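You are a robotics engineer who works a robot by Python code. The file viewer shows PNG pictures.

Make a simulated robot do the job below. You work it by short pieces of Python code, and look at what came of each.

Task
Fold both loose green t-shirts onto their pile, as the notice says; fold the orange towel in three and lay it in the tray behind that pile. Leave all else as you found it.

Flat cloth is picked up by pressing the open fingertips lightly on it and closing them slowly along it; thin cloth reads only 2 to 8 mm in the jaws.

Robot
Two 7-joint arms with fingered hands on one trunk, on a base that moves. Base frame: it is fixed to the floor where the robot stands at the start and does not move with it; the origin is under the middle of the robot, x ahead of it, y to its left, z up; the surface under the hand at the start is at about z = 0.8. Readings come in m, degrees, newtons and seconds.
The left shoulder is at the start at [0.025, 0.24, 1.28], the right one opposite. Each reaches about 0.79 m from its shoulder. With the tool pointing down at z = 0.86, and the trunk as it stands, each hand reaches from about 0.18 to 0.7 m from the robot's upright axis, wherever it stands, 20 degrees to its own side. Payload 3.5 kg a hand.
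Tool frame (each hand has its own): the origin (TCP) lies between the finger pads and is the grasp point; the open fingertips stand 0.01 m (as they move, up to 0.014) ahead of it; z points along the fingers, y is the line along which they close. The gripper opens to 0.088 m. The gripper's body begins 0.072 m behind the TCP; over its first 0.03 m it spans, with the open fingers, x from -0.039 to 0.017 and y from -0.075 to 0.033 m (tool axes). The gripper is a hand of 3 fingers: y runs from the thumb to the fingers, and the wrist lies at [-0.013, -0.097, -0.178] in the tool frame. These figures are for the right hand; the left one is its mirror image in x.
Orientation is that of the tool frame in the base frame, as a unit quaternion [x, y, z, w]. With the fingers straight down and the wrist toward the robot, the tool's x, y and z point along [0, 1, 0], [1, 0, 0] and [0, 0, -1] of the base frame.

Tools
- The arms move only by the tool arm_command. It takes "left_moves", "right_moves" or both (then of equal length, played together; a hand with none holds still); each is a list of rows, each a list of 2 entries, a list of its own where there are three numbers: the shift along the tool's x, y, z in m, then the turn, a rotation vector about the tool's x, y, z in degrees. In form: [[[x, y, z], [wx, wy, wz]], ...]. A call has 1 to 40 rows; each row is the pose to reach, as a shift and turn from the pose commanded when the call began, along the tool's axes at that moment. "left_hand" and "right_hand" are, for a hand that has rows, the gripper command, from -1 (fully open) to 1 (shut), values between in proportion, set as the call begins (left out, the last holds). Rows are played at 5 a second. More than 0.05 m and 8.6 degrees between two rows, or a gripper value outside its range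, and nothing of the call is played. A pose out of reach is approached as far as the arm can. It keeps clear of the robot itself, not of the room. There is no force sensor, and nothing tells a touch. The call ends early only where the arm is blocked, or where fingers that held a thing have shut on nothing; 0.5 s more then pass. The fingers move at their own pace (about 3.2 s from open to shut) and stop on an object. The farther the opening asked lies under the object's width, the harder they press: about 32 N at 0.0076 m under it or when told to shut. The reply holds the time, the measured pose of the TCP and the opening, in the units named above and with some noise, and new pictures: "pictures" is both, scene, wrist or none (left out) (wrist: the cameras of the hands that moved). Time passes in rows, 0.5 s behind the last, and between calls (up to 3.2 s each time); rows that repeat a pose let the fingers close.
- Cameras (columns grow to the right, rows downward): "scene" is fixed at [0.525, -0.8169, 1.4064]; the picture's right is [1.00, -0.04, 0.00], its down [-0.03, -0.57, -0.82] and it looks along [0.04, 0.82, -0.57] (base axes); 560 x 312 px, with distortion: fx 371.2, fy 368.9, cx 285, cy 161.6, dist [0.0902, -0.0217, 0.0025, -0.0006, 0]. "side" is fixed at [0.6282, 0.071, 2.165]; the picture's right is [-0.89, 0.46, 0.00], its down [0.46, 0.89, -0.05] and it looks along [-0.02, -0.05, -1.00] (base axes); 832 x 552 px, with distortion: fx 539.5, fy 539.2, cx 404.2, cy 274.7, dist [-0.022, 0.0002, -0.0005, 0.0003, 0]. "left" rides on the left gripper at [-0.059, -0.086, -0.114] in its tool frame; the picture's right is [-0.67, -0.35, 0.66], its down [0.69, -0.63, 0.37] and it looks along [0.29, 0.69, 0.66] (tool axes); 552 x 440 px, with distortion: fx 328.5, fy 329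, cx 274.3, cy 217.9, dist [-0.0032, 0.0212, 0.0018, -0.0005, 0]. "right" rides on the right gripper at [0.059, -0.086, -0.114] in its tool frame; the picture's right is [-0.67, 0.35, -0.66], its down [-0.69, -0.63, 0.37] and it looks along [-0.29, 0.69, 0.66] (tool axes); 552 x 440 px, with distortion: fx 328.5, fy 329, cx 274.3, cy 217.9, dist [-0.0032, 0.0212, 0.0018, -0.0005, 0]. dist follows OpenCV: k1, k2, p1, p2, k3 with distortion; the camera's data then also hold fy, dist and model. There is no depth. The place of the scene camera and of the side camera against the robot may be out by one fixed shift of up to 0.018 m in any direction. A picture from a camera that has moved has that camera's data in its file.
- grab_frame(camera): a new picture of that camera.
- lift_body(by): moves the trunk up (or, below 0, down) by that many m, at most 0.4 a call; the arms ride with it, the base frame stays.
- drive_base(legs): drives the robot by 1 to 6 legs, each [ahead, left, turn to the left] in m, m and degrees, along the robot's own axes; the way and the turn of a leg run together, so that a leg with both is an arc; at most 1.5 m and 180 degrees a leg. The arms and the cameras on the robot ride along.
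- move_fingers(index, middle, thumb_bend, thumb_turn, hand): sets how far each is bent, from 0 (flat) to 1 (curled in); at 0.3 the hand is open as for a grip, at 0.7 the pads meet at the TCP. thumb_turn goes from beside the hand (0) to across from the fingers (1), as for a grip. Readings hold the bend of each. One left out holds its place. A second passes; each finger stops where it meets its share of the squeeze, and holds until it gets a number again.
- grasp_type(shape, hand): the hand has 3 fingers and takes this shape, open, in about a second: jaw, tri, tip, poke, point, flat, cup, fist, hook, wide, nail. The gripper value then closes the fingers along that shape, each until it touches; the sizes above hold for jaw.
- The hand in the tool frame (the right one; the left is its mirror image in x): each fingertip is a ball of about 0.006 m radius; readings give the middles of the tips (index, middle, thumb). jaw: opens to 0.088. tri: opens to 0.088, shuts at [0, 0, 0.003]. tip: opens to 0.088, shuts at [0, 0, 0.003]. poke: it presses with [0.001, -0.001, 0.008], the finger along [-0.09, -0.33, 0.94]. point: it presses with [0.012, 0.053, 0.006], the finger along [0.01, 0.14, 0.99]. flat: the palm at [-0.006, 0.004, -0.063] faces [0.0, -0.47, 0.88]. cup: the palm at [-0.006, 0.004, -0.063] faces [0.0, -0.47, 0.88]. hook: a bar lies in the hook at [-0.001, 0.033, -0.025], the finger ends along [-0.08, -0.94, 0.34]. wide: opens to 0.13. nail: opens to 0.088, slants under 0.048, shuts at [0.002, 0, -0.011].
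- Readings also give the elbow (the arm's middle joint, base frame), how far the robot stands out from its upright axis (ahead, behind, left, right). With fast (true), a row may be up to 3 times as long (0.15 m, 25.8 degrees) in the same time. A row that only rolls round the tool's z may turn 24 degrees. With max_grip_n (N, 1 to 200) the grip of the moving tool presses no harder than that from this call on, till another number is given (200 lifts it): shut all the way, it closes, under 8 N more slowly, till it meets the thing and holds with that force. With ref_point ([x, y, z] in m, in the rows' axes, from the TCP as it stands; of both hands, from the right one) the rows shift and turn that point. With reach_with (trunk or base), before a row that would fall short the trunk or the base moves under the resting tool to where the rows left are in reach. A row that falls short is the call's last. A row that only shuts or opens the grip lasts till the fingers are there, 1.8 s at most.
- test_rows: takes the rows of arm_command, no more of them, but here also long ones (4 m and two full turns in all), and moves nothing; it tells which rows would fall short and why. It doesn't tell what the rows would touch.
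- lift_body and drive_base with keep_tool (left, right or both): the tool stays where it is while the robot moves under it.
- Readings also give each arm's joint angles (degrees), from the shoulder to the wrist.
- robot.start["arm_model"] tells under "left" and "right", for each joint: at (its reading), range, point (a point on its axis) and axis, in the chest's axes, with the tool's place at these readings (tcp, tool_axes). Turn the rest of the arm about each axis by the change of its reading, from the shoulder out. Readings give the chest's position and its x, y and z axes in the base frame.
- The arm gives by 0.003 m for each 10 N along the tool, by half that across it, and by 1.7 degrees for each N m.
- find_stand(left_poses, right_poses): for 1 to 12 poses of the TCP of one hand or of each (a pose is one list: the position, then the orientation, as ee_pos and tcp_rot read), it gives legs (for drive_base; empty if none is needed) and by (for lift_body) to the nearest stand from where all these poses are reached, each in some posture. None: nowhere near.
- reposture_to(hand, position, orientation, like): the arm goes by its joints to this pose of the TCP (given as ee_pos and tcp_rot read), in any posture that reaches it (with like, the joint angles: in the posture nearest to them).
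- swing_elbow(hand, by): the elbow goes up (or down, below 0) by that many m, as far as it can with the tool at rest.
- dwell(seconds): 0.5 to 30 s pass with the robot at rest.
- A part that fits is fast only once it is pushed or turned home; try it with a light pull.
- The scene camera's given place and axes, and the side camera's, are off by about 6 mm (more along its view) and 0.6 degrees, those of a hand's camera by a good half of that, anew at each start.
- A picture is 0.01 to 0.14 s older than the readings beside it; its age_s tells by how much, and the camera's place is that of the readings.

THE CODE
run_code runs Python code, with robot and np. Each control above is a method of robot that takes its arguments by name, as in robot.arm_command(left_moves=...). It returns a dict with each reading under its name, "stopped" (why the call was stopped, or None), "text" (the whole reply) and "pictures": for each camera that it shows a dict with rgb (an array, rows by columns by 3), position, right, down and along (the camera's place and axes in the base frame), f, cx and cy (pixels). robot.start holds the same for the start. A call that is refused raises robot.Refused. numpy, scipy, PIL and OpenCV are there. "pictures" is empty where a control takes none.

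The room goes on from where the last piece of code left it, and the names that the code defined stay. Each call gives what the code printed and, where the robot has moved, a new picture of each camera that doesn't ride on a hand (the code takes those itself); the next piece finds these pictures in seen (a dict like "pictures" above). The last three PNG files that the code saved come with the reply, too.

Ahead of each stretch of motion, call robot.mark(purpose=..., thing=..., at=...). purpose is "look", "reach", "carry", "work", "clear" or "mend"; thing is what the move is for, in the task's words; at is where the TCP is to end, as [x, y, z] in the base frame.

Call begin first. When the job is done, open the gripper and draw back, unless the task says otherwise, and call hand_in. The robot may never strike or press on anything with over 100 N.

Request:
begin()

```text
The code runs in /workdir/runs/start0.
t: 0.0
left_ee_pos: [0.4059, 0.2427, 1.0541]
left_tcp_rot: [0.706, 0.708, -0.001, 0.001]
left_grip_width: 0.0877
left_shape: jaw
left_bend: [0.3, 0.3, 0.3, 0.97]
left_fingertips: [[-0.0051, 0.0494, 0.0026], [0.0091, 0.0497, 0.0031], [0.0003, -0.0499, 0.0007]]
left_joint angles: [18.2, 23.8, -2.6, 133.3, 73.3, -139.8, 76.7]
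left_elbow: [0.138, 0.353, 1.023]
right_ee_pos: [0.431, -0.1377, 1.0446]
right_tcp_rot: [0.707, 0.707, -0.001, -0.001]
right_grip_width: 0.0877
right_shape: jaw
right_bend: [0.3, 0.3, 0.3, 0.97]
right_fingertips: [[0.005, 0.0499, 0.0028], [-0.0096, 0.0501, 0.0035], [0.0001, -0.0498, 0.0007]]
right_joint angles: [22.1, -7.3, -7.1, 124.7, 40.1, -138.3, 59.3]
right_elbow: [0.148, -0.189, 1.008]
trunk travel left (down, up): [-0.354, 0.101]
robot x, y, heading: [0.0009, -0.0006, 0.0]
stands out: [0.5, 0.23, 0.42, 0.3]
chest position: [-0.0193, 0.0008, 1.2788]
chest axes: [[0.9995, 0.0, -0.0302], [0.0, 1.0, -0.0006], [0.0302, 0.0006, 0.9995]]
at 0 s; pictures: scene, side
```

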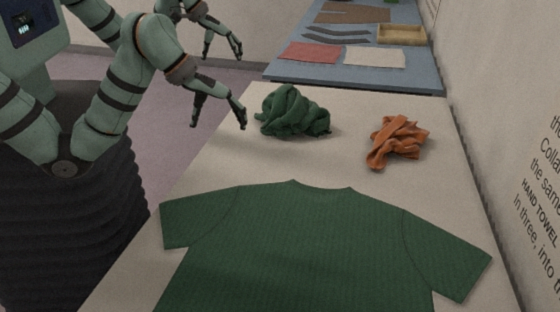

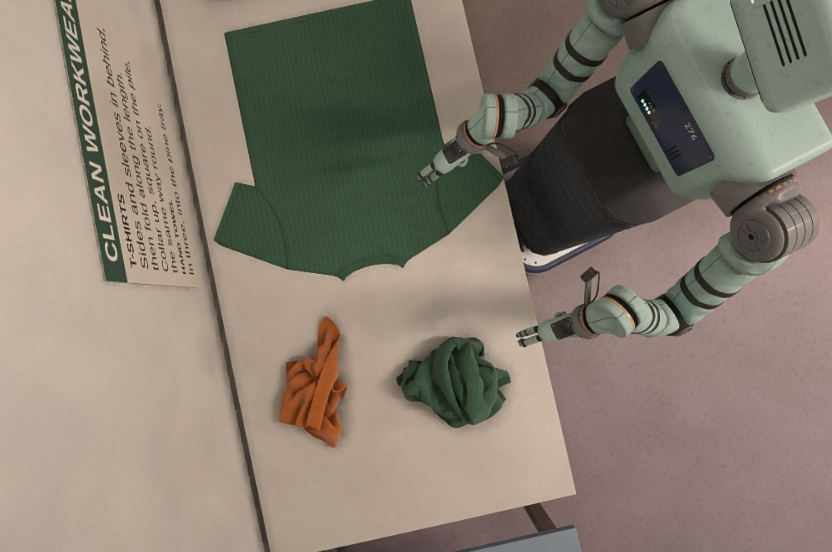

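```python
import numpy as np, cv2
from PIL import Image
print(robot.start.keys())
for k,v in robot.start.items():
    if k not in('pictures','text'): print(k, v)
for k,v in robot.start['pictures'].items():
    print(k,{a:(b if a!='rgb' else b.shape) for a,b in v.items()})
P={}
for c in ['scene','side','left','right']:
    r=robot.grab_frame(camera=c)
    P[c]=r['pictures'][c]
    print(c,{a:(b if a!='rgb' else b.shape) for a,b in P[c].items()})
def save(im,name,s=1):
    im=np.asarray(im)
    if s!=1: im=cv2.resize(im,None,fx=s,fy=s,interpolation=cv2.INTER_CUBIC)
    Image.fromarray(im).save(name)
save(P['left']['rgb'],'l.png',2);save(P['right']['rgb'],'r.png',2)
save(np.rot90(P['side']['rgb'][:330,40:220],-1),'n.png',4)
```

```text
dict_keys(['stopped', 'text', 't', 'left_ee_pos', 'left_tcp_rot', 'left_grip_width', 'left_shape', 'left_bend', 'left_fingertips', 'left_joint angles', 'left_elbow', 'right_ee_pos', 'right_tcp_rot', 'right_grip_width', 'right_shape', 'right_bend', 'right_fingertips', 'right_joint angles', 'right_elbow', 'trunk travel left (down, up)', 'robot x, y, heading', 'stands out', 'chest position', 'chest axes', 'pictures', 'arm_model'])
stopped None
t 0.0
left_ee_pos [0.4059, 0.2427, 1.0541]
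left_tcp_rot [0.706, 0.708, -0.001, 0.001]
left_grip_width 0.0877
left_shape jaw
left_bend [0.3, 0.3, 0.3, 0.97]
left_fingertips [[-0.0051, 0.0494, 0.0026], [0.0091, 0.0497, 0.0031], [0.0003, -0.0499, 0.0007]]
left_joint angles [18.2, 23.8, -2.6, 133.3, 73.3, -139.8, 76.7]
left_elbow [0.138, 0.353, 1.023]
right_ee_pos [0.431, -0.1377, 1.0446]
right_tcp_rot [0.707, 0.707, -0.001, -0.001]
right_grip_width 0.0877
right_shape jaw
right_bend [0.3, 0.3, 0.3, 0.97]
right_fingertips [[0.005, 0.0499, 0.0028], [-0.0096, 0.0501, 0.0035], [0.0001, -0.0498, 0.0007]]
right_joint angles [22.1, -7.3, -7.1, 124.7, 40.1, -138.3, 59.3]
right_elbow [0.148, -0.189, 1.008]
trunk travel left (down, up) [-0.354, 0.101]
robot x, y, heading [0.0009, -0.0006, 0.0]
stands out [0.5, 0.23, 0.42, 0.3]
chest position [-0.0193, 0.0008, 1.2788]
chest axes [[0.9995, 0.0, -0.0302], [0.0, 1.0, -0.0006], [0.0302, 0.0006, 0.9995]]
arm_model {'left': {'at': [18.16, 23.76, -2.59, 133.25, 73.27, -139.79, 76.66], 'range': [[-66.0, 170.0], [-23.0, 147.0], [-147.0, 147.0], [2.0, 144.0], [-164.0, 164.0], [-164.0, 164.0], [-172.0, 172.0]], 'point': [[0.0379, 0.1722, 0.0013], [0.0441, 0.2393, 0.0023], [0.0722, 0.2744, -0.0761], [0.1653, 0.3526, -0.2508], [0.2344, 0.3248, -0.1904], [0.3275, 0.2541, -0.0351], [0.362, 0.2541, -0.0779]], 'axis': [[0.0005, -0.9552, -0.2961], [0.9497, -0.0923, 0.2993], [-0.3111, -0.3889, 0.8672], [-0.0066, -0.9115, -0.4112], [-0.479, 0.3638, -0.7989], [-0.9692, -0.2041, -0.1379], [-0.6268, -0.0007, 0.7792]], 'slides': [False, False, False, False, False, False, False], 'tcp': [0.4301, 0.2414, -0.2097], 'tool_axes': [[-0.0041, 1.0, -0.0024], [0.9995, 0.0042, 0.0317], [0.0317, -0.0023, -0.9995]]}, 'right': {'at': [22.12, -7.27, -7.12, 124.71, 40.06, -138.33, 59.28], 'range': [[-66.0, 170.0], [-23.0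, 147.0], [-147.0, 147.0], [2.0, 144.0], [-164.0, 164.0], [-164.0, 164.0], [-172.0, 172.0]], 'point': [[0.0379, -0.1738, 0.001], [0.0454, -0.2408, 0.0024], [0.0765, -0.2275, -0.0814], [0.175, -0.1898, -0.2661], [0.2477, -0.1727, -0.2059], [0.3534, -0.1519, -0.044], [0.3877, -0.1519, -0.087]], 'axis': [[-0.0004, -0.9555, 0.2949], [-0.9259, -0.111, -0.3612], [0.3441, 0.147, -0.9273], [0.2696, -0.9615, -0.0524], [0.5434, 0.107, 0.8326], [0.8935, -0.4428, 0.0745], [0.6252, 0.0009, -0.7804]], 'slides': [False, False, False, False, False, False, False], 'tcp': [0.4555, -0.139, -0.2189], 'tool_axes': [[0.0004, 1.0, 0.0014], [0.9996, -0.0004, 0.0296], [0.0296, 0.0014, -0.9996]]}}
scene {'position': array([ 0.525 , -0.8169,  1.4064]), 'right': array([ 0.999, -0.045,  0.   ]), 'down': array([-0.0255, -0.5668, -0.8234]), 'along': array([ 0.037 ,  0.8226, -0.5674]), 'f': 371.2, 'cx': 285.0, 'cy': 161.6, 'fy': 368.9, 'dist': array([ 0.0902, -0.0217,  0.0025, -0.0006,  0.    ]), 'model': 'radial', 'age_s': 0.046, 'rgb': (312, 560, 3)}
right {'position': array([ 0.3462, -0.0783,  1.1585]), 'right': array([ 0.3509, -0.6696,  0.6545]), 'down': array([-0.6314, -0.6854, -0.3629]), 'along': array([ 0.6916, -0.2858, -0.6633]), 'f': 328.5, 'cx': 274.3, 'cy': 217.9, 'fy': 329.0, 'dist': array([-0.0032,  0.0212,  0.0018, -0.0005,  0.    ]), 'model': 'radial', 'age_s': 0.023, 'rgb': (440, 552, 3)}
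left {'position': array([0.3204, 0.1841, 1.1677]), 'right': array([-0.347 , -0.6742, -0.652 ]), 'down': array([-0.633 ,  0.6814, -0.3676]), 'along': array([ 0.6921,  0.2851, -0.6632]), 'f': 328.5, 'cx': 274.3, 'cy': 217.9, 'fy': 329.0, 'dist': array([-0.0032,  0.0212,  0.0018, -0.0005,  0.    ]), 'model': 'radial', 'age_s': 0.035, 'rgb': (440, 552, 3)}
side {'position': array([0.6282, 0.071 , 2.165 ]), 'right': array([-0.8887,  0.4584,  0.    ]), 'down': array([ 0.4578,  0.8875, -0.0525]), 'along': array([-0.0241, -0.0467, -0.9986]), 'f': 539.5, 'cx': 404.2, 'cy': 274.7, 'fy': 539.2, 'dist': array([-0.022 ,  0.0002, -0.0005,  0.0003,  0.    ]), 'model': 'radial', 'age_s': 0.026, 'rgb': (552, 832, 3)}
scene {'position': array([ 0.525 , -0.8169,  1.4064]), 'right': array([ 0.999, -0.045,  0.   ]), 'down': array([-0.0255, -0.5668, -0.8234]), 'along': array([ 0.037 ,  0.8226, -0.5674]), 'f': 371.2, 'cx': 285.0, 'cy': 161.6, 'fy': 368.9, 'dist': array([ 0.0902, -0.0217,  0.0025, -0.0006,  0.    ]), 'model': 'radial', 'age_s': 0.046, 'rgb': (312, 560, 3)}
side {'position': array([0.6282, 0.071 , 2.165 ]), 'right': array([-0.8887,  0.4584,  0.    ]), 'down': array([ 0.4578,  0.8875, -0.0525]), 'along': array([-0.0241, -0.0467, -0.9986]), 'f': 539.5, 'cx': 404.2, 'cy': 274.7, 'fy': 539.2, 'dist': array([-0.022 ,  0.0002, -0.0005,  0.0003,  0.    ]), 'model': 'radial', 'age_s': 0.026, 'rgb': (552, 832, 3)}
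left {'position': array([0.3204, 0.1841, 1.1677]), 'right': array([-0.347 , -0.6742, -0.652 ]), 'down': array([-0.633 ,  0.6814, -0.3676]), 'along': array([ 0.6921,  0.2851, -0.6632]), 'f': 328.5, 'cx': 274.3, 'cy': 217.9, 'fy': 329.0, 'dist': array([-0.0032,  0.0212,  0.0018, -0.0005,  0.    ]), 'model': 'radial', 'age_s': 0.035, 'rgb': (440, 552, 3)}
right {'position': array([ 0.3462, -0.0783,  1.1585]), 'right': array([ 0.3509, -0.6696,  0.6545]), 'down': array([-0.6314, -0.6854, -0.3629]), 'along': array([ 0.6916, -0.2858, -0.6633]), 'f': 328.5, 'cx': 274.3, 'cy': 217.9, 'fy': 329.0, 'dist': array([-0.0032,  0.0212,  0.0018, -0.0005,  0.    ]), 'model': 'radial', 'age_s': 0.023, 'rgb': (440, 552, 3)}
at 0 s; pictures: l.png, r.png, n.png
```

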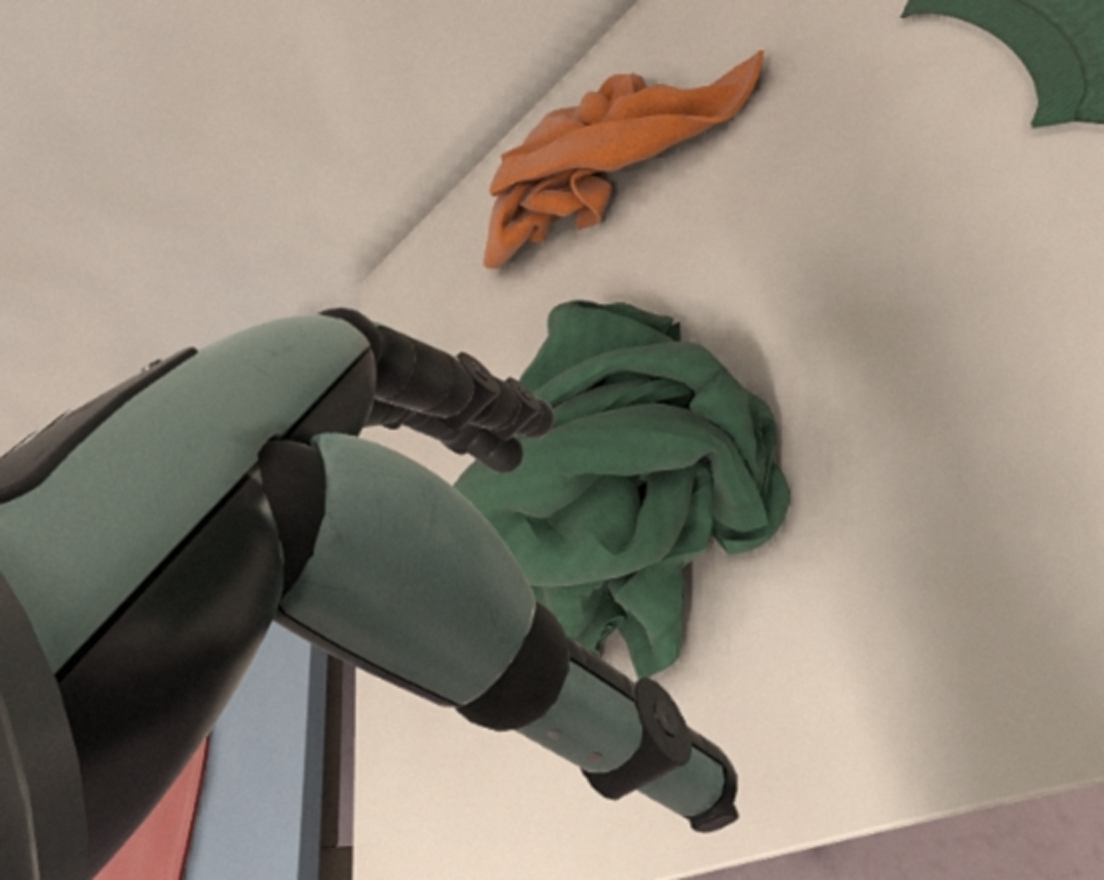

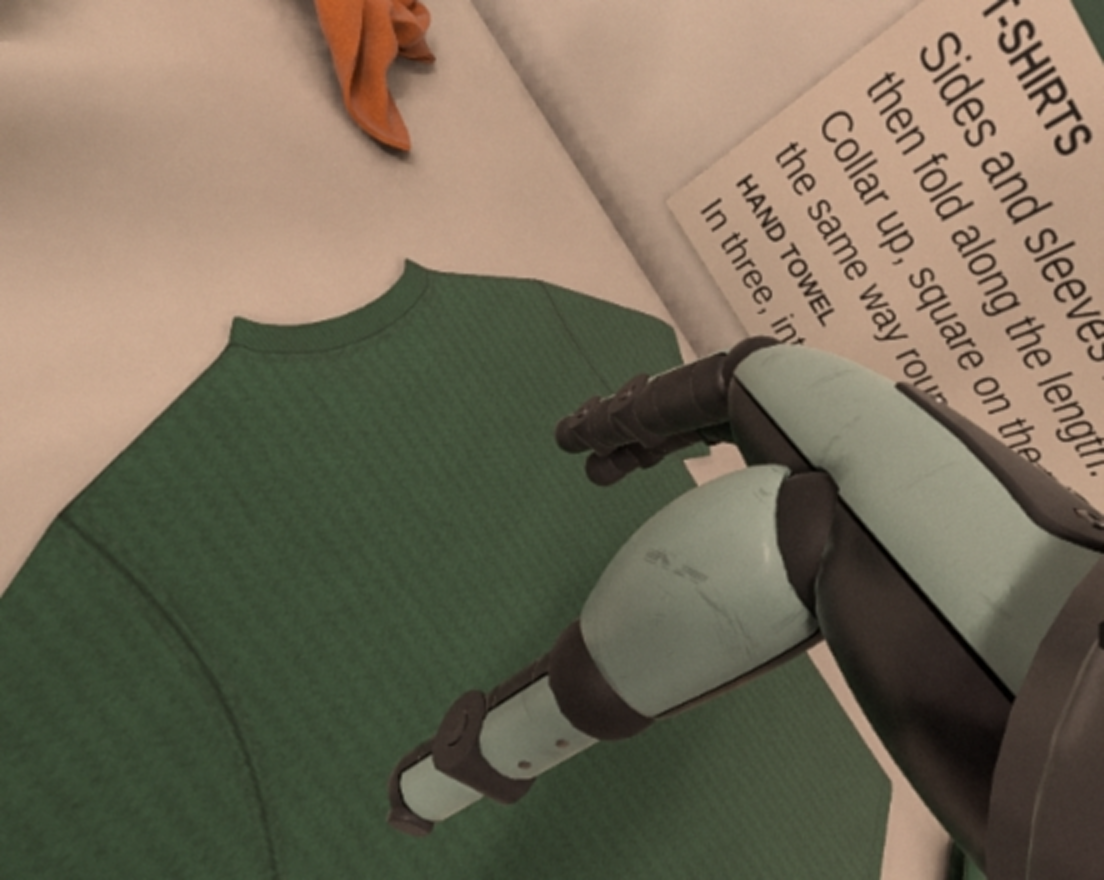

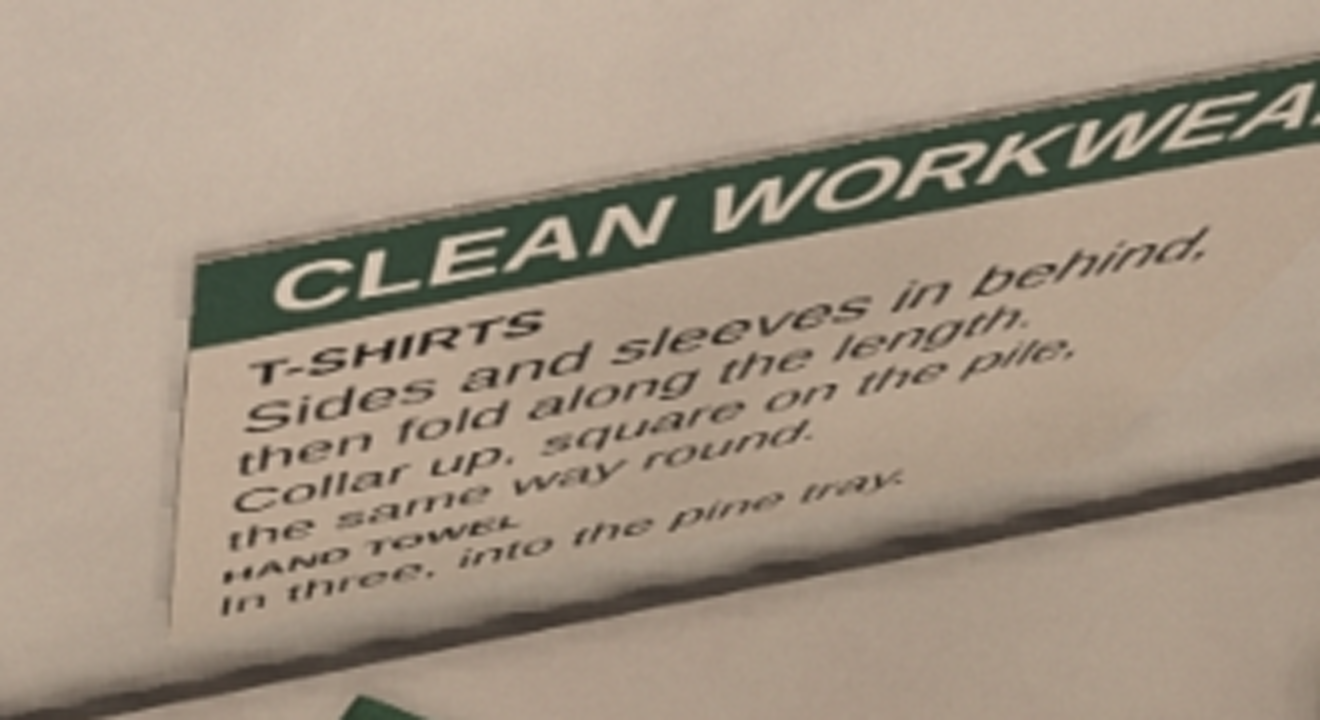

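```python
from scipy.spatial.transform import Rotation as Rot
def Kmat(c): return np.array([[c['f'],0,c['cx']],[0,c.get('fy',c['f']),c['cy']],[0,0,1.]])
def Rm(c): return np.array([c['right'],c['down'],c['along']],float)
def proj(c,X):
    X=np.asarray(X,float); sh=X.shape[:-1]
    p=(X.reshape(-1,3)-c['position'])@Rm(c).T
    x=p[:,0]/p[:,2];y=p[:,1]/p[:,2]
    k1,k2,p1,p2,k3=c['dist']; r2=x*x+y*y
    f=1+k1*r2+k2*r2**2+k3*r2**3
    xd=x*f+2*p1*x*y+p2*(r2+2*x*x); yd=y*f+p1*(r2+2*y*y)+2*p2*x*y
    u=xd*c['f']+c['cx'];v=yd*c['fy']+c['cy']
    bad=(p[:,2]<=0.01)|(r2>1.6)
    u[bad]=-1e4;v[bad]=-1e4
    return np.stack([u,v],-1).reshape(*sh,2)
def ray(c,uv):
    n=cv2.undistortPoints(np.array(uv,float).reshape(-1,1,2),Kmat(c),np.array(c['dist'],float)).reshape(-1,2)
    d=np.c_[n,np.ones(len(n))]@Rm(c)
    return d/np.linalg.norm(d,axis=1,keepdims=True)
def onz(c,uv,z=0.8):
    d=ray(c,uv); t=(z-c['position'][2])/d[:,2]
    r=c['position']+d*t[:,None]
    return r[0] if np.ndim(uv)==1 else r
def tri(obs):
    A=np.zeros((3,3));b=np.zeros(3)
    for c,uv in obs:
        d=ray(c,uv)[0];M=np.eye(3)-np.outer(d,d);A+=M;b+=M@c['position']
    X=np.linalg.solve(A,b)
    return X,[np.round(proj(c,X)-np.array(uv),1) for c,uv in obs]
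def ortho(c,xr=(0.2,1.25),yr=(-1.0,0.8),z=0.8,s=700,grid=0.1,gain=1.0):
    # picture up = +x, picture left = +y
    W=int((yr[1]-yr[0])*s);H=int((xr[1]-xr[0])*s)
    yy=yr[1]-np.arange(W)/s; xx=xr[1]-np.arange(H)/s
    X=np.stack([np.repeat(xx[:,None],W,1),np.repeat(yy[None],H,0),np.full((H,W),z)],-1)
    uv=proj(c,X).astype(np.float32)
    im=cv2.remap(c['rgb'],uv[...,0],uv[...,1],cv2.INTER_CUBIC)
    if gain!=1: im=np.clip(im.astype(float)*gain,0,255).astype(np.uint8)
    if grid:
        ov=im.copy()
        for x in np.arange(np.ceil(xr[0]/grid-1e-6)*grid,xr[1],grid):
            r=int(round((xr[1]-x)*s));cv2.line(ov,(0,r),(W,r),(255,255,255),1)
        for y in np.arange(np.ceil(yr[0]/grid-1e-6)*grid,yr[1],grid):
            q=int(round((yr[1]-y)*s));cv2.line(ov,(q,0),(q,H),(255,255,255),1)
        im=cv2.addWeighted(im,0.8,ov,0.2,0)
        for x in np.arange(np.ceil(xr[0]/grid-1e-6)*grid,xr[1],grid):
            r=int(round((xr[1]-x)*s));cv2.putText(im,'%.2f'%x,(2,r-2),0,0.4,(255,255,0),1)
        for y in np.arange(np.ceil(yr[0]/grid-1e-6)*grid,yr[1],grid):
            q=int(round((yr[1]-y)*s));cv2.putText(im,'%.2f'%y,(q+2,12),0,0.4,(255,255,0),1)
    return im
np.set_printoptions(precision=4,suppress=True)
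save(ortho(P['side']),'o1.png')
save(P['scene']['rgb'],'s.png',2.5)
save(ortho(P['right'],yr=(-1.3,0.5)),'o2.png')
print(tri([(P['side'],(344,280)),(P['scene'],(350.5,186.5)),(P['left'],(451,8.5)),(P['right'],(203.5,130))]))
print(tri([(P['side'],(403,267.5)),(P['scene'],(293,179.5)),(P['left'],(516,63.5)),(P['right'],(117,158.5))]))
```

```text
(array([ 0.7374, -0.0541,  0.8023]), [array([-0.8, -1.2]), array([ 2.2, -2.3]), array([4.5, 1.3]), array([-2.8, -0.3])])
(array([ 0.5907, -0.0146,  0.8012]), [array([-1.1, -1.3]), array([ 2.9, -2.5]), array([5.6, 2.4]), array([-4.3,  1.6])])
at 0 s; pictures: o1.png, s.png, o2.png
```

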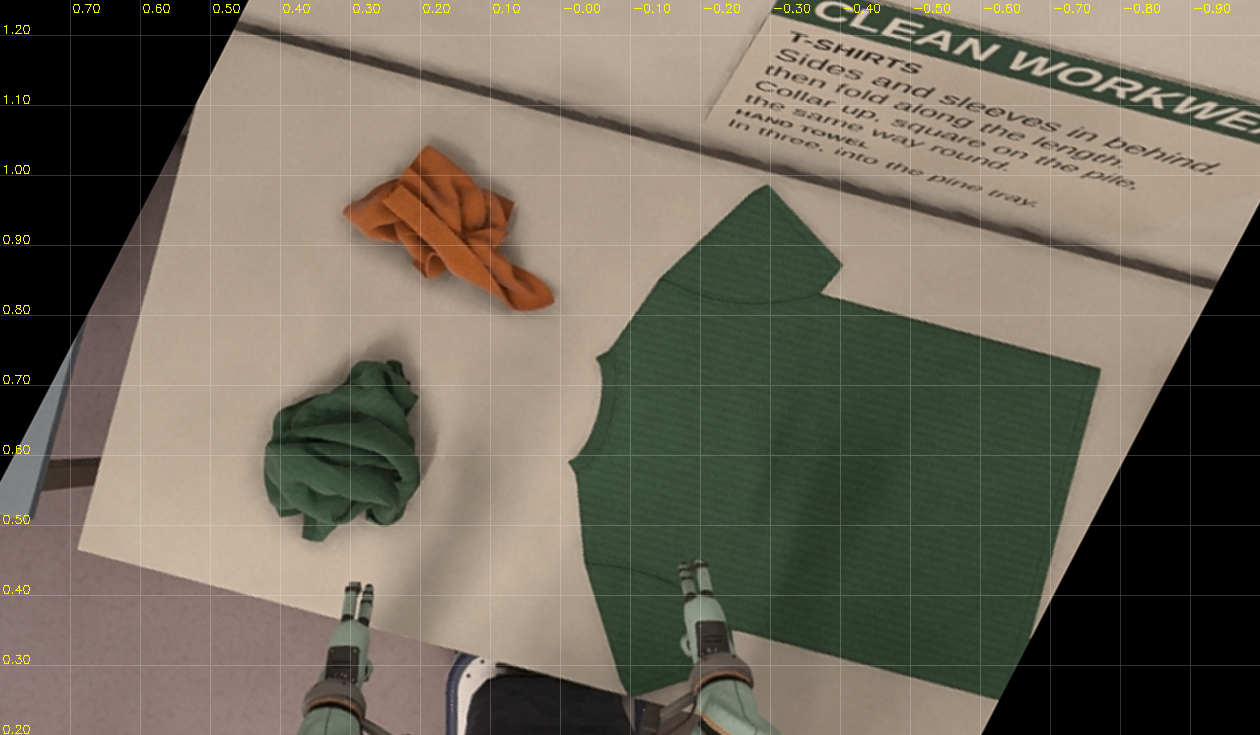

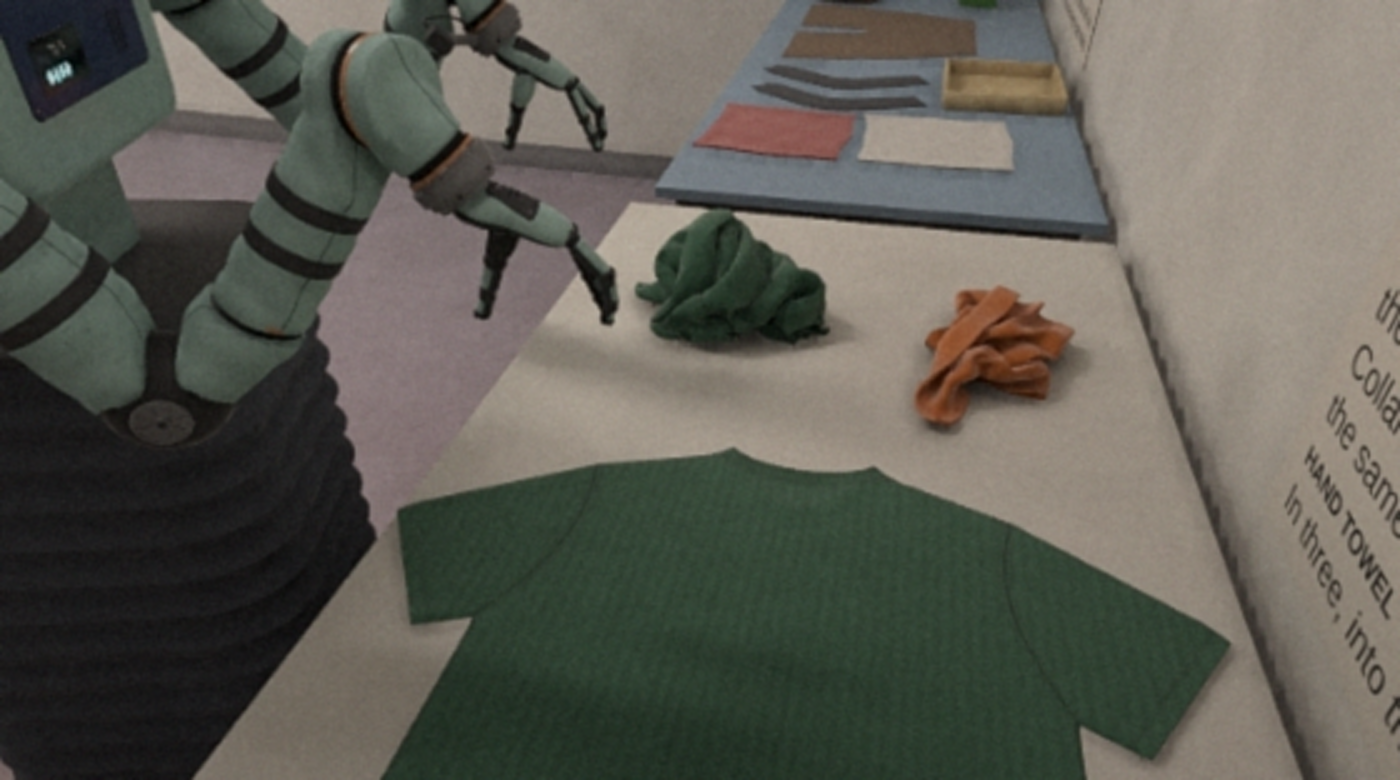

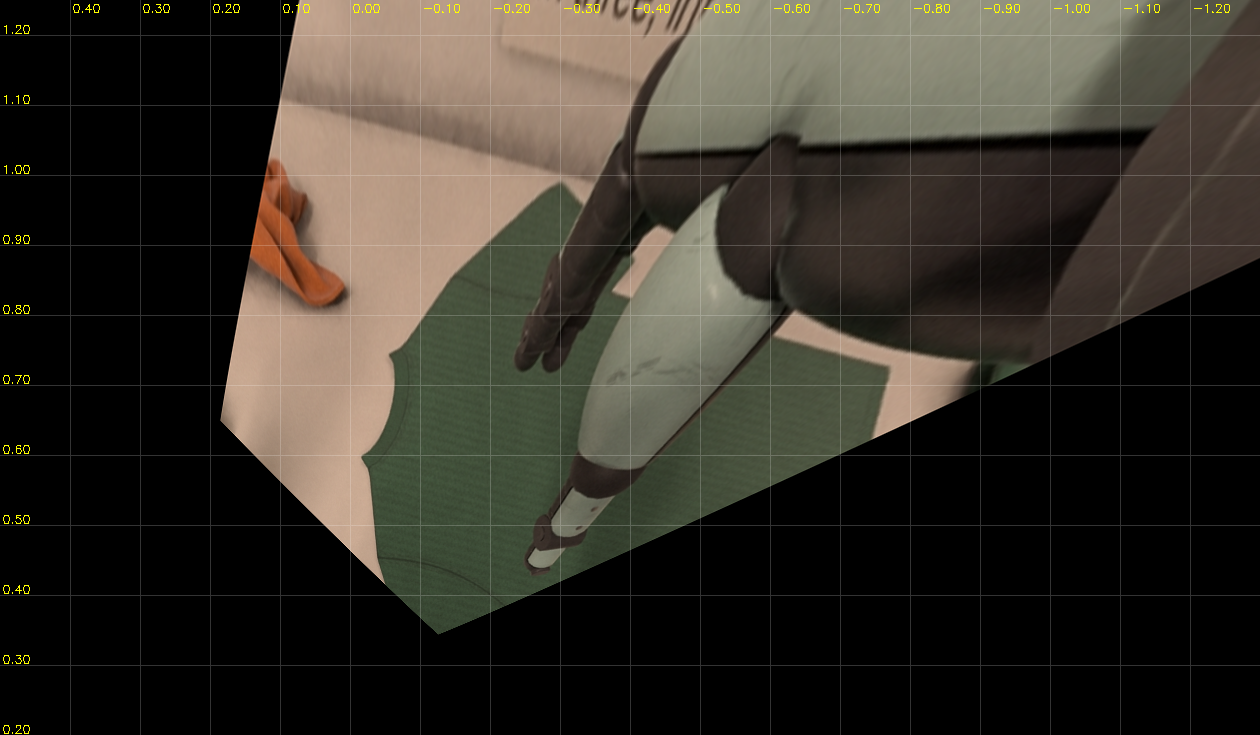

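```python
S=P['side']
a=onz(S,(576,494)); b=onz(S,(463,0)); print(a,b, np.degrees(np.arctan2(a[0]-b[0],a[1]-b[1])))
TH=-np.arctan2(a[0]-b[0],a[1]-b[1])
RT=Rot.from_euler('z',TH).as_matrix()   # table->base
def T2B(p): return np.asarray(p,float)@RT.T
def B2T(p): return np.asarray(p,float)@RT
pts=dict(tabcorner=(576,494),back=(262,552),back2=(153,0),hemfar=(225,33),pitfar=(255,186),cuffFarLo=(235,182),cuffFarHi=(214,241),shFar=(288,269),colFar=(344,280),colNear=(403,267.5),shNear=(448,235),cuffNearHi=(504,179),hemn=(411,0))
for k,v in pts.items(): print(k,B2T(onz(S,v)))
R0=np.array([[0,1,0],[1,0,0],[0,0,-1.]]).T
def ori(yaw=0,tilt=0,roll=0):
    # table-frame orientation: yaw about z; tilt>0: fingers lean ahead (about tool x); roll about tool y
    return Rot.from_euler('z',yaw,degrees=True).as_matrix()@R0@Rot.from_euler('x',-tilt,degrees=True).as_matrix()@Rot.from_euler('y',roll,degrees=True).as_matrix()
def poseB(p,R): return list(map(float,T2B(p)))+list(map(float,Rot.from_matrix(RT@R).as_quat()))
print(ori(0,20)[:,2])
for x in [0.7,0.8,0.88,0.95]:
  for tl in [0,25]:
    r=robot.find_stand(left_poses=[poseB([x,-0.02,0.81],ori(0,tl))],right_poses=[poseB([x,-0.5,0.81],ori(0,tl))])
    print(x,tl,r['text'] if isinstance(r,dict) else r)
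save(P['side']['rgb'][0:380,440:832],'a.png',3)
```

```text
[0.4658 0.6912 0.8   ] [ 0.1283 -0.5625  0.8   ] 15.066259825439422
tabcorner [0.2701 0.7885 0.8   ]
back [1.0649 0.7622 0.8   ]
back2 [ 1.0659 -0.6858  0.8   ]
hemfar [ 0.8968 -0.5556  0.8   ]
pitfar [ 0.8983 -0.1417  0.8   ]
cuffFarLo [ 0.9466 -0.1629  0.8   ]
cuffFarHi [ 1.0287 -0.025   0.8   ]
shFar [0.8581 0.0851 0.8   ]
colFar [0.7248 0.1425 0.8   ]
colNear [0.572  0.1431 0.8   ]
shNear [0.4426 0.0863 0.8   ]
cuffNearHi [ 0.2713 -0.0242  0.8   ]
hemn [ 0.4032 -0.5385  0.8   ]
[ 0.342   0.     -0.9397]
0.7 0 legs: [[0.15, -0.15, 0.0]]
by: -0.2
0.7 25 legs: [[0.075, -0.15, 0.0]]
by: -0.2
0.8 0 legs: [[0.15, -0.15, 0.0], [0.0, 0.0, -15.0]]
by: -0.2
0.8 25 legs: [[0.075, -0.075, 0.0], [0.0, 0.0, -15.0]]
by: -0.3
0.88 0 legs: [[0.15, -0.3, 0.0], [0.0, 0.0, -15.0]]
by: -0.2
0.88 25 legs: [[0.15, -0.225, 0.0], [0.0, 0.0, -15.0]]
by: -0.2
0.95 0 legs: [[0.15, -0.3, 0.0], [0.0, 0.0, -15.0]]
by: -0.2
0.95 25 legs: [[0.15, -0.3, 0.0], [0.0, 0.0, -15.0]]
by: -0.2
at 0 s; pictures: scene, side, a.png
```

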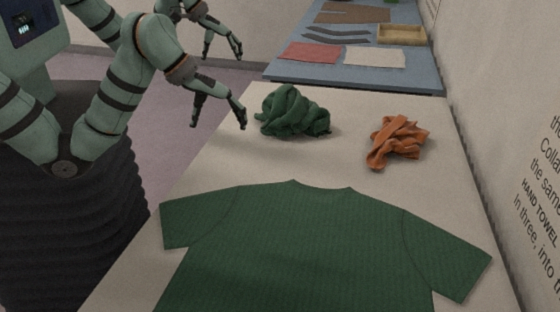

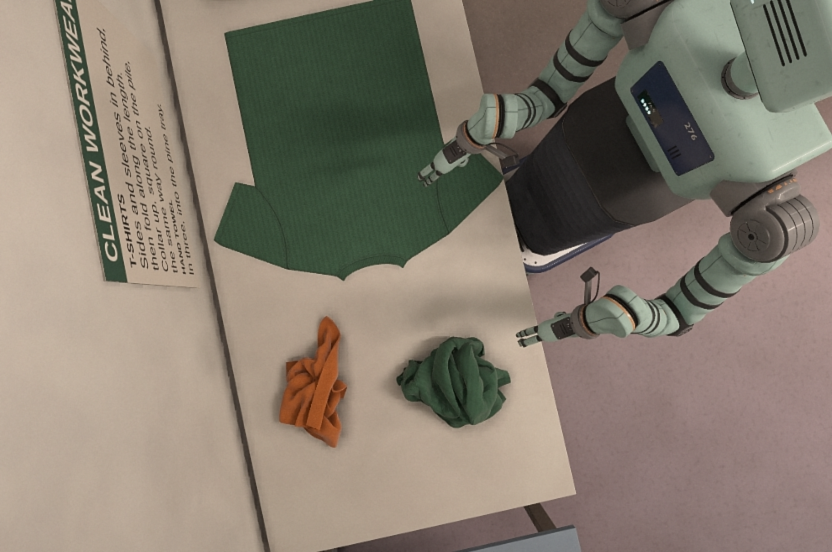

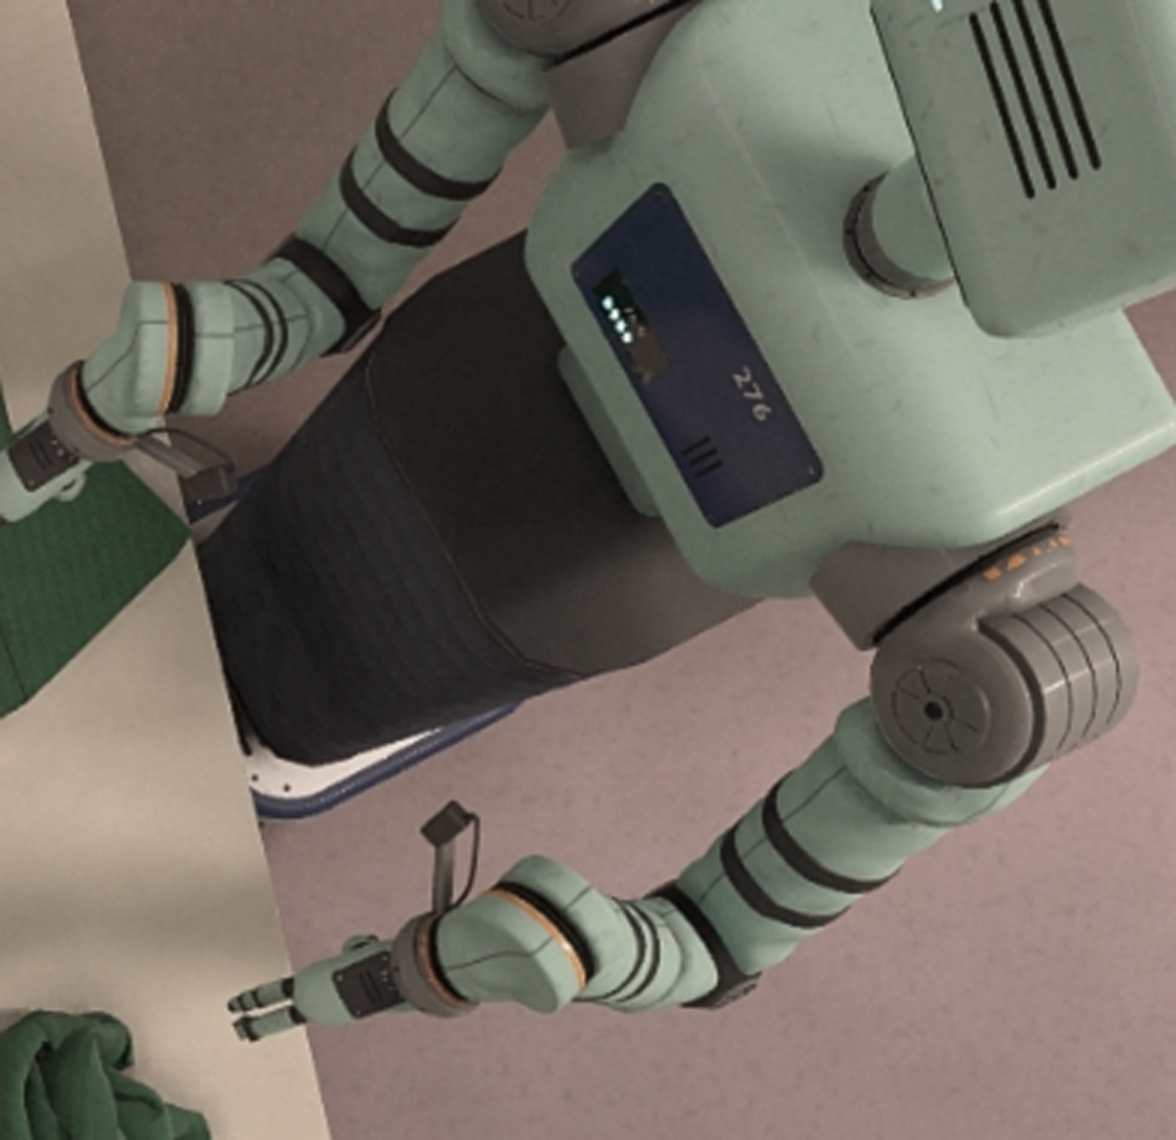

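```python
def qB(R): return list(map(float,Rot.from_matrix(R).as_quat()))
for y in [0.1,0.24]:
 for tl in [0,20,40]:
  out=[]
  for x in [0.6,0.65,0.7,0.74,0.78,0.82,0.86,0.9]:
    r=robot.find_stand(left_poses=[[x,y,0.81]+qB(ori(0,tl))])
    out.append((x,r.get('legs'),r.get('by')))
    if r.get('legs'): break
  print(y,tl,out)
print(r)
for z in [0.7,0.8,0.9,1.0]:
    print(z,onz(S,[(563,123),(590,190),(613,222)],z).round(3).tolist(), onz(P['scene'],[(100,80),(127,130)],z).round(3).tolist())
for z in [0.1,0.2,0.3]:
    print(z,onz(S,[(527,270),(520,250),(505,175),(610,238)],z).round(3).tolist())
```

```text
0.1 0 [(0.6, [], -0.2), (0.65, [], -0.3), (0.7, [[0.075, 0.0, 0.0]], -0.2)]
0.1 20 [(0.6, [], -0.2), (0.65, [], -0.2), (0.7, [], -0.3), (0.74, [], -0.3), (0.78, [[0.075, 0.0, 0.0]], -0.3)]
0.1 40 [(0.6, [], -0.2), (0.65, [], -0.2), (0.7, [], -0.3), (0.74, [], -0.3), (0.78, [], -0.3), (0.82, [[0.075, 0.0, 0.0]], -0.3)]
0.24 0 [(0.6, [], -0.2), (0.65, [], -0.2), (0.7, [], -0.3), (0.74, [[0.075, 0.0, 0.0]], -0.3)]
0.24 20 [(0.6, [], -0.1), (0.65, [], -0.2), (0.7, [], -0.2), (0.74, [], -0.3), (0.78, [[0.075, 0.0, 0.0]], -0.3)]
0.24 40 [(0.6, [], -0.1), (0.65, [], -0.2), (0.7, [], -0.2), (0.74, [], -0.3), (0.78, [], -0.3), (0.82, [[0.075, 0.0, 0.0]], -0.3)]
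{'stopped': None, 'text': 'legs: [[0.075, 0.0, 0.0]]\nby: -0.3', 'legs': [[0.075, 0.0, 0.0]], 'by': -0.3, 'pictures': {}}
0.7 [[0.009, -0.17, 0.7], [0.032, 0.029, 0.7], [0.018, 0.136, 0.7]] [[-0.281, 0.941, 0.7], [-0.013, 0.446, 0.7]]
0.8 [[0.051, -0.153, 0.8], [0.073, 0.032, 0.8], [0.059, 0.132, 0.8]] [[-0.167, 0.692, 0.8], [0.063, 0.267, 0.8]]
0.9 [[0.094, -0.137, 0.9], [0.113, 0.035, 0.9], [0.101, 0.127, 0.9]] [[-0.053, 0.443, 0.9], [0.139, 0.088, 0.9]]
1.0 [[0.136, -0.121, 1.0], [0.154, 0.038, 1.0], [0.143, 0.123, 1.0]] [[0.061, 0.194, 1.0], [0.215, -0.09, 1.0]]
0.1 [[0.151, 0.174, 0.1], [0.139, 0.094, 0.1], [0.054, -0.191, 0.1], [-0.192, 0.212, 0.1]]
0.2 [[0.174, 0.169, 0.2], [0.163, 0.093, 0.2], [0.082, -0.178, 0.2], [-0.152, 0.206, 0.2]]
0.3 [[0.197, 0.164, 0.3], [0.186, 0.092, 0.3], [0.109, -0.165, 0.3], [-0.113, 0.199, 0.3]]
at 0 s; pictures: scene, side
```

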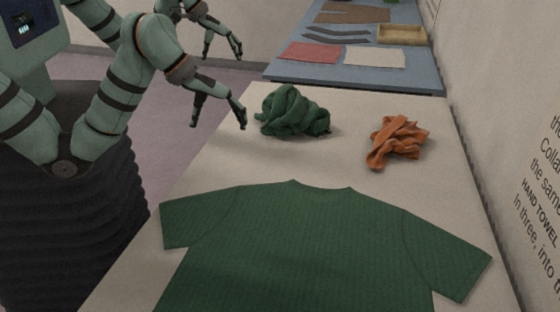

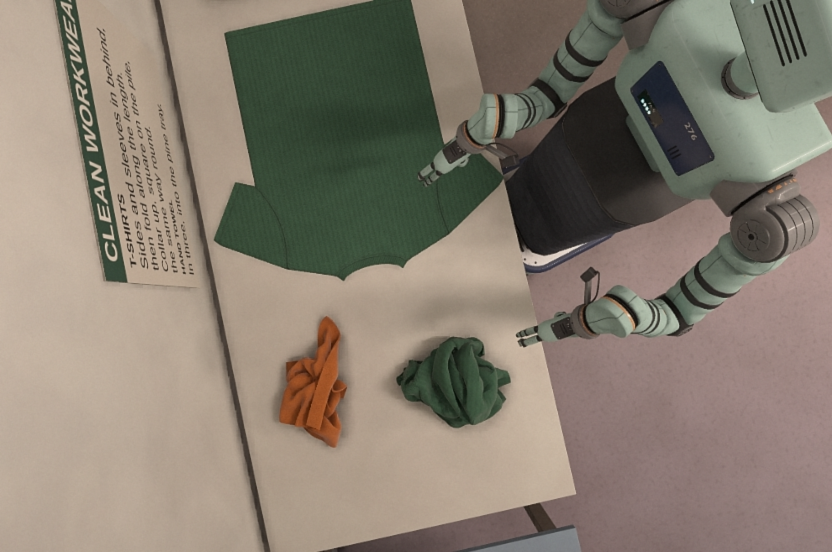

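```python
from scipy.spatial.transform import Slerp
H=('left','right')
st={'r':robot.start}; cmd={}; LOG=[]
def meas(h,r=None):
    r=r or st['r']
    return B2T(r[h+'_ee_pos']), RT.T@Rot.from_quat(r[h+'_tcp_rot']).as_matrix()
def sync(hs=H):
    for h in hs: cmd[h]=meas(h)
def base():
    x,y,hd=st['r']['robot x, y, heading']; p=B2T([x,y,0]); return np.array([p[0],p[1],hd-np.degrees(TH)])
def ypr(R):
    M=R@R0.T
    yaw=np.degrees(np.arctan2(-R[0,0],R[1,0]))
    return np.round([yaw,np.degrees(np.arcsin(np.clip(R[2,1],-1,1))),np.degrees(np.arcsin(np.clip(R[2,0],-1,1)))],1)
def show():
    r=st['r']; print('t',r['t'],'stopped',r['stopped'],'base',base().round(3),'chest',B2T(r['chest position']).round(3))
    for h in H:
        p,R=meas(h); print(' ',h,p.round(4),'err',(p-cmd[h][0]).round(4),'ypr',ypr(R),'w',r[h+'_grip_width'],'elb',B2T(r[h+'_elbow']).round(2),'q',np.round(r[h+'_joint angles']).astype(int).tolist())
def take(r):
    st['r']=r
    for k,v in r['pictures'].items(): P[k]=v
    return r
def mark(purpose,thing,at): robot.mark(purpose=purpose,thing=thing,at=[float(v) for v in T2B(at)])
def drive_to(x,y,hd=0,**kw):
    b=base(); th=np.radians(hd-b[2]); c,s=np.cos(np.radians(b[2])),np.sin(np.radians(b[2]))
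    d=np.array([[c,s],[-s,c]])@(np.array([x,y])-b[:2])
    if abs(th)>1e-3:
        V=np.array([[np.sin(th),-(1-np.cos(th))],[1-np.cos(th),np.sin(th)]])/th; d=np.linalg.solve(V,d)
    r=take(robot.drive_base(legs=[[float(d[0]),float(d[1]),float(np.degrees(th))]],**kw)); sync(); return r
def grab(*cs):
    for c in cs: P[c]=robot.grab_frame(camera=c)['pictures'][c]
def torth(c,xr=(0.2,1.15),yr=(-0.8,0.85),z=0.8,s=700,grid=0.1,gain=1.0):
    c=dict(c); c['position']=B2T(c['position'])
    for k in('right','down','along'): c[k]=B2T(c[k])
    return ortho(c,xr,yr,z,s,grid,gain)
sync()
P0=dict(P)
mark('reach','flat green t-shirt',[0.46,-0.36,1.045])
r=drive_to(0.03,-0.22,0); show(); print(r['text'][-500:])
grab('left','right')
save(P['right']['rgb'],'r.png',2)
```

```text
t 2.2 stopped None base [ 0.032 -0.219  0.266] chest [ 0.01  -0.221  1.279]
  left [0.4354 0.0202 1.0548] err [0. 0. 0.] ypr [ 0.1 -0.1 -0.1] w 0.0877 elb [0.17 0.13 1.02] q [18, 24, -3, 133, 74, -140, 77]
  right [ 0.4602 -0.3604  1.0442] err [0. 0. 0.] ypr [-0.1 -0.2  0.1] w 0.0877 elb [ 0.18 -0.41  1.01] q [22, -7, -7, 125, 40, -138, 59]
w
right_bend: [0.3, 0.3, 0.3, 0.97]
right_fingertips: [[0.005, 0.0499, 0.0028], [-0.0096, 0.0501, 0.0035], [0.0001, -0.0498, 0.0007]]
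right_joint angles: [22.2, -7.3, -7.0, 124.7, 40.1, -138.4, 59.2]
right_elbow: [0.064, -0.441, 1.008]
trunk travel left (down, up): [-0.354, 0.101]
robot x, y, heading: [-0.0264, -0.2199, -14.8]
stands out: [0.5, 0.25, 0.42, 0.31]
chest position: [-0.0479, -0.2164, 1.2788]
chest axes: [[0.9649, -0.261, -0.0303], [0.2611, 0.9653, 0.0015], [0.0289, -0.0093, 0.9995]]
at 2 s; pictures: scene, side, r.png
```

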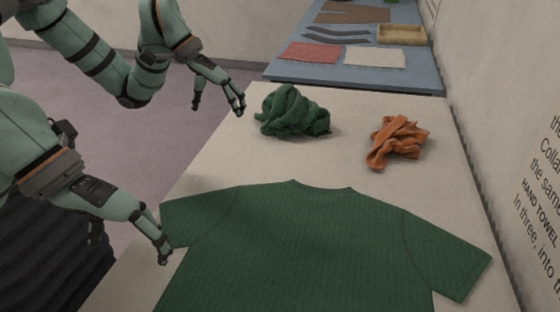

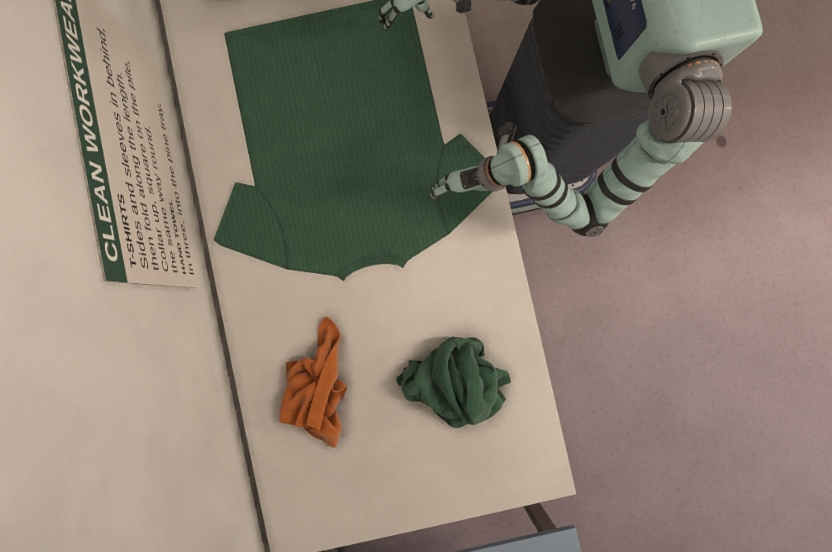

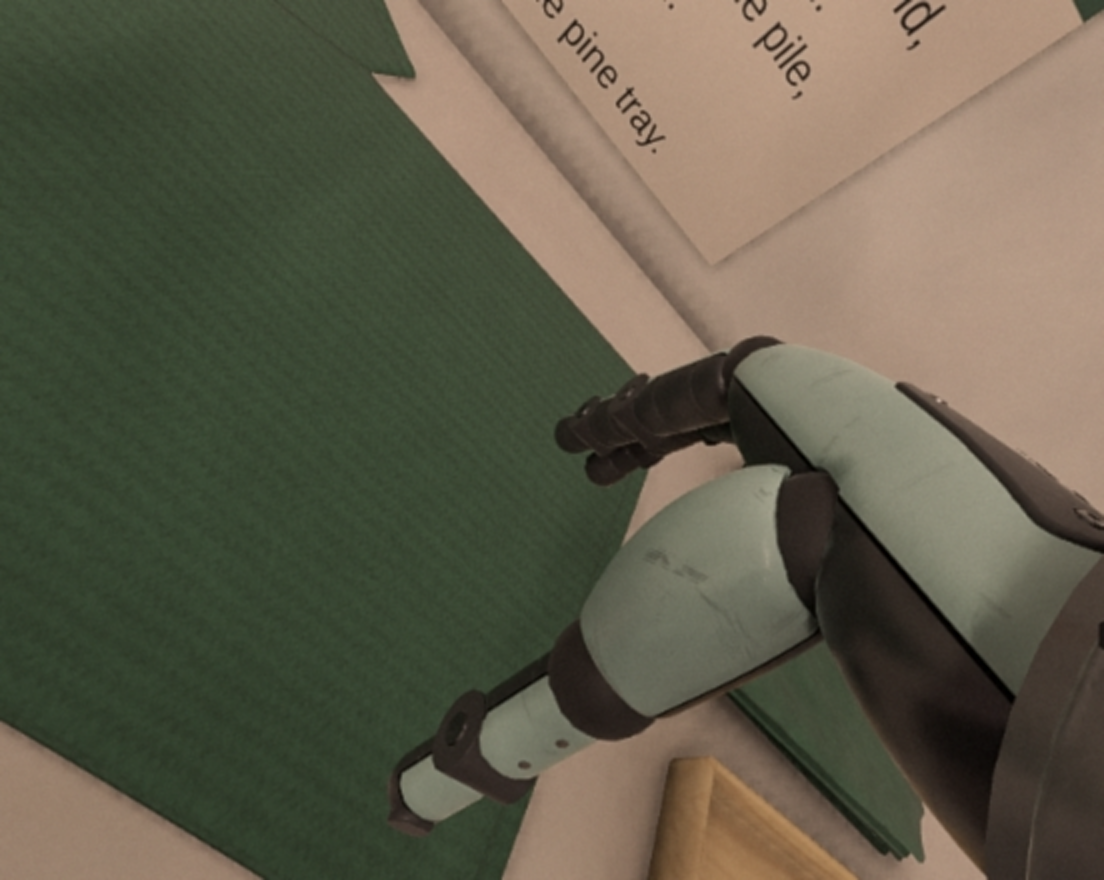

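```python
def interp(keys,p0,R0_,n):
    """keys: [(pos,R)], piecewise linear; n: rows per segment"""
    out=[];pp,RR=p0,R0_
    for (p,R),k in zip(keys,n):
        p=np.asarray(p,float); sl=Slerp([0,1],Rot.from_matrix([RR,R]))
        for i in range(1,k+1): out.append((pp+(p-pp)*i/k, sl(i/k).as_matrix()))
        pp,RR=p,R
    return out
def rows_of(h,path):
    p0,R0_=cmd[h]
    return [[[float(v) for v in R0_.T@(p-p0)],[float(v) for v in Rot.from_matrix(R0_.T@R).as_rotvec(degrees=True)]] for p,R in path]
def plan(L=None,R=None,step=0.04,rstep=7.5):
    K={h:k for h,k in zip(H,(L,R)) if k}
    m=len(next(iter(K.values()))); steps=np.broadcast_to(step,(m,)); n=[1]*m
    for h,k in K.items():
        pp,RR=cmd[h]
        for i,(p,Rr) in enumerate(k):
            p=np.asarray(p,float)
            n[i]=max(n[i],int(np.ceil(np.linalg.norm(p-pp)/steps[i]-1e-6)),int(np.ceil(np.degrees(Rot.from_matrix(RR.T@Rr).magnitude())/rstep-1e-6)))
            pp,RR=p,Rr
    return {h:interp(k,*cmd[h],n) for h,k in K.items()}
def play(paths,lh=None,rh=None,quiet=False,**kw):
    a={h+'_moves':rows_of(h,p) for h,p in paths.items()}
    if lh is not None:a['left_hand']=float(lh)
    if rh is not None:a['right_hand']=float(rh)
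    r=take(robot.arm_command(**a,**kw))
    for h,p in paths.items(): cmd[h]=p[-1]
    bad=r['stopped'] or any(np.linalg.norm(meas(h)[0]-cmd[h][0])>0.012 for h in paths)
    if not quiet or bad: show()
    if bad:
        print('!!',r['text'][:400]); sync(tuple(paths))
    return not bad
def test(paths):
    r=robot.test_rows(**{h+'_moves':rows_of(h,p) for h,p in paths.items()}); print(r['text']); return r
def go(L=None,R=None,step=0.04,rstep=7.5,**kw): return play(plan(L,R,step,rstep),**kw)
CT={'left':(np.array([-0.059,-0.086,-0.114]),),'right':(np.array([0.059,-0.086,-0.114]),)}
for h in H:
    p,R=meas(h); c=P[h]
    CT[h]=(R.T@(B2T(c['position'])-p),R.T@B2T(Rm(c)).T)
def simcam(h,p,R):
    c=dict(P[h]); c['position']=T2B(np.asarray(p)+R@CT[h][0]); M=T2B((R@CT[h][1]).T)
    c['right'],c['down'],c['along']=M; return c
def pT(c,X): return proj(c,T2B(X))
def oT(c,uv,z=0.8): return B2T(onz(c,uv,z))
print(oT(P['right'],[(337,380),(355,380),(325,440),(430,440)],0.85))
print(oT(P['right'],[(365,347),(450,430),(460,400)],0.81))
for yaw in [-45,-60,-75]:
    c=simcam('right',[0.42,-0.53,1.08],ori(yaw))
    print(yaw,pT(c,[[0.7,-0.65,.82],[1.0,-0.65,.82],[0.7,-1.0,.82],[1.0,-1.0,.82],[0.35,-0.65,.82],[0.35,-1.0,.82]]).round().tolist())
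    test(plan(R=[([0.42,-0.53,1.08],ori(yaw))]))
save(torth(P['right'],yr=(-1.3,0.1),z=0.81),'o2.png')
```

```text
[[ 0.5674 -0.6231  0.85  ]
 [ 0.5862 -0.6565  0.85  ]
 [ 0.4979 -0.625   0.85  ]
 [ 0.5983 -0.8453  0.85  ]]
[[ 0.6759 -0.7122  0.81  ]
 [ 0.6758 -0.9847  0.81  ]
 [ 0.755  -1.0294  0.81  ]]
-45 [[172.0, 128.0], [148.0, -19.0], [319.0, 164.0], [287.0, 58.0], [212.0, 383.0], [368.0, 326.0]]
every row is in reach
right fingertips at the last pose, as now bent (base frame): [[0.296, -0.659, 1.08], [0.284, -0.667, 1.079], [0.242, -0.576, 1.081]]
-60 [[116.0, 102.0], [34.0, -91.0], [279.0, 112.0], [225.0, -7.0], [217.0, 350.0], [349.0, 263.0]]
every row is in reach
right fingertips at the last pose, as now bent (base frame): [[0.285, -0.665, 1.08], [0.271, -0.67, 1.079], [0.254, -0.571, 1.081]]
-75 [[43.0, 81.0], [-10000.0, -10000.0], [228.0, 60.0], [135.0, -84.0], [215.0, 319.0], [324.0, 208.0]]
right hand would fall short: row 10 (row 10: joint 3, 7 at its end (1 is at the shoulder); short by 0.018 m and 8.0 degrees; the last pose is in reach with the trunk moved by -0.05 m; with reach_with the robot looks for a place from which the rows are in reach)
right fingertips at the last pose, as now bent (base frame): [[0.272, -0.668, 1.08], [0.258, -0.669, 1.079], [0.267, -0.569, 1.081]]
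at 2 s; pictures: scene, side, o2.png
```

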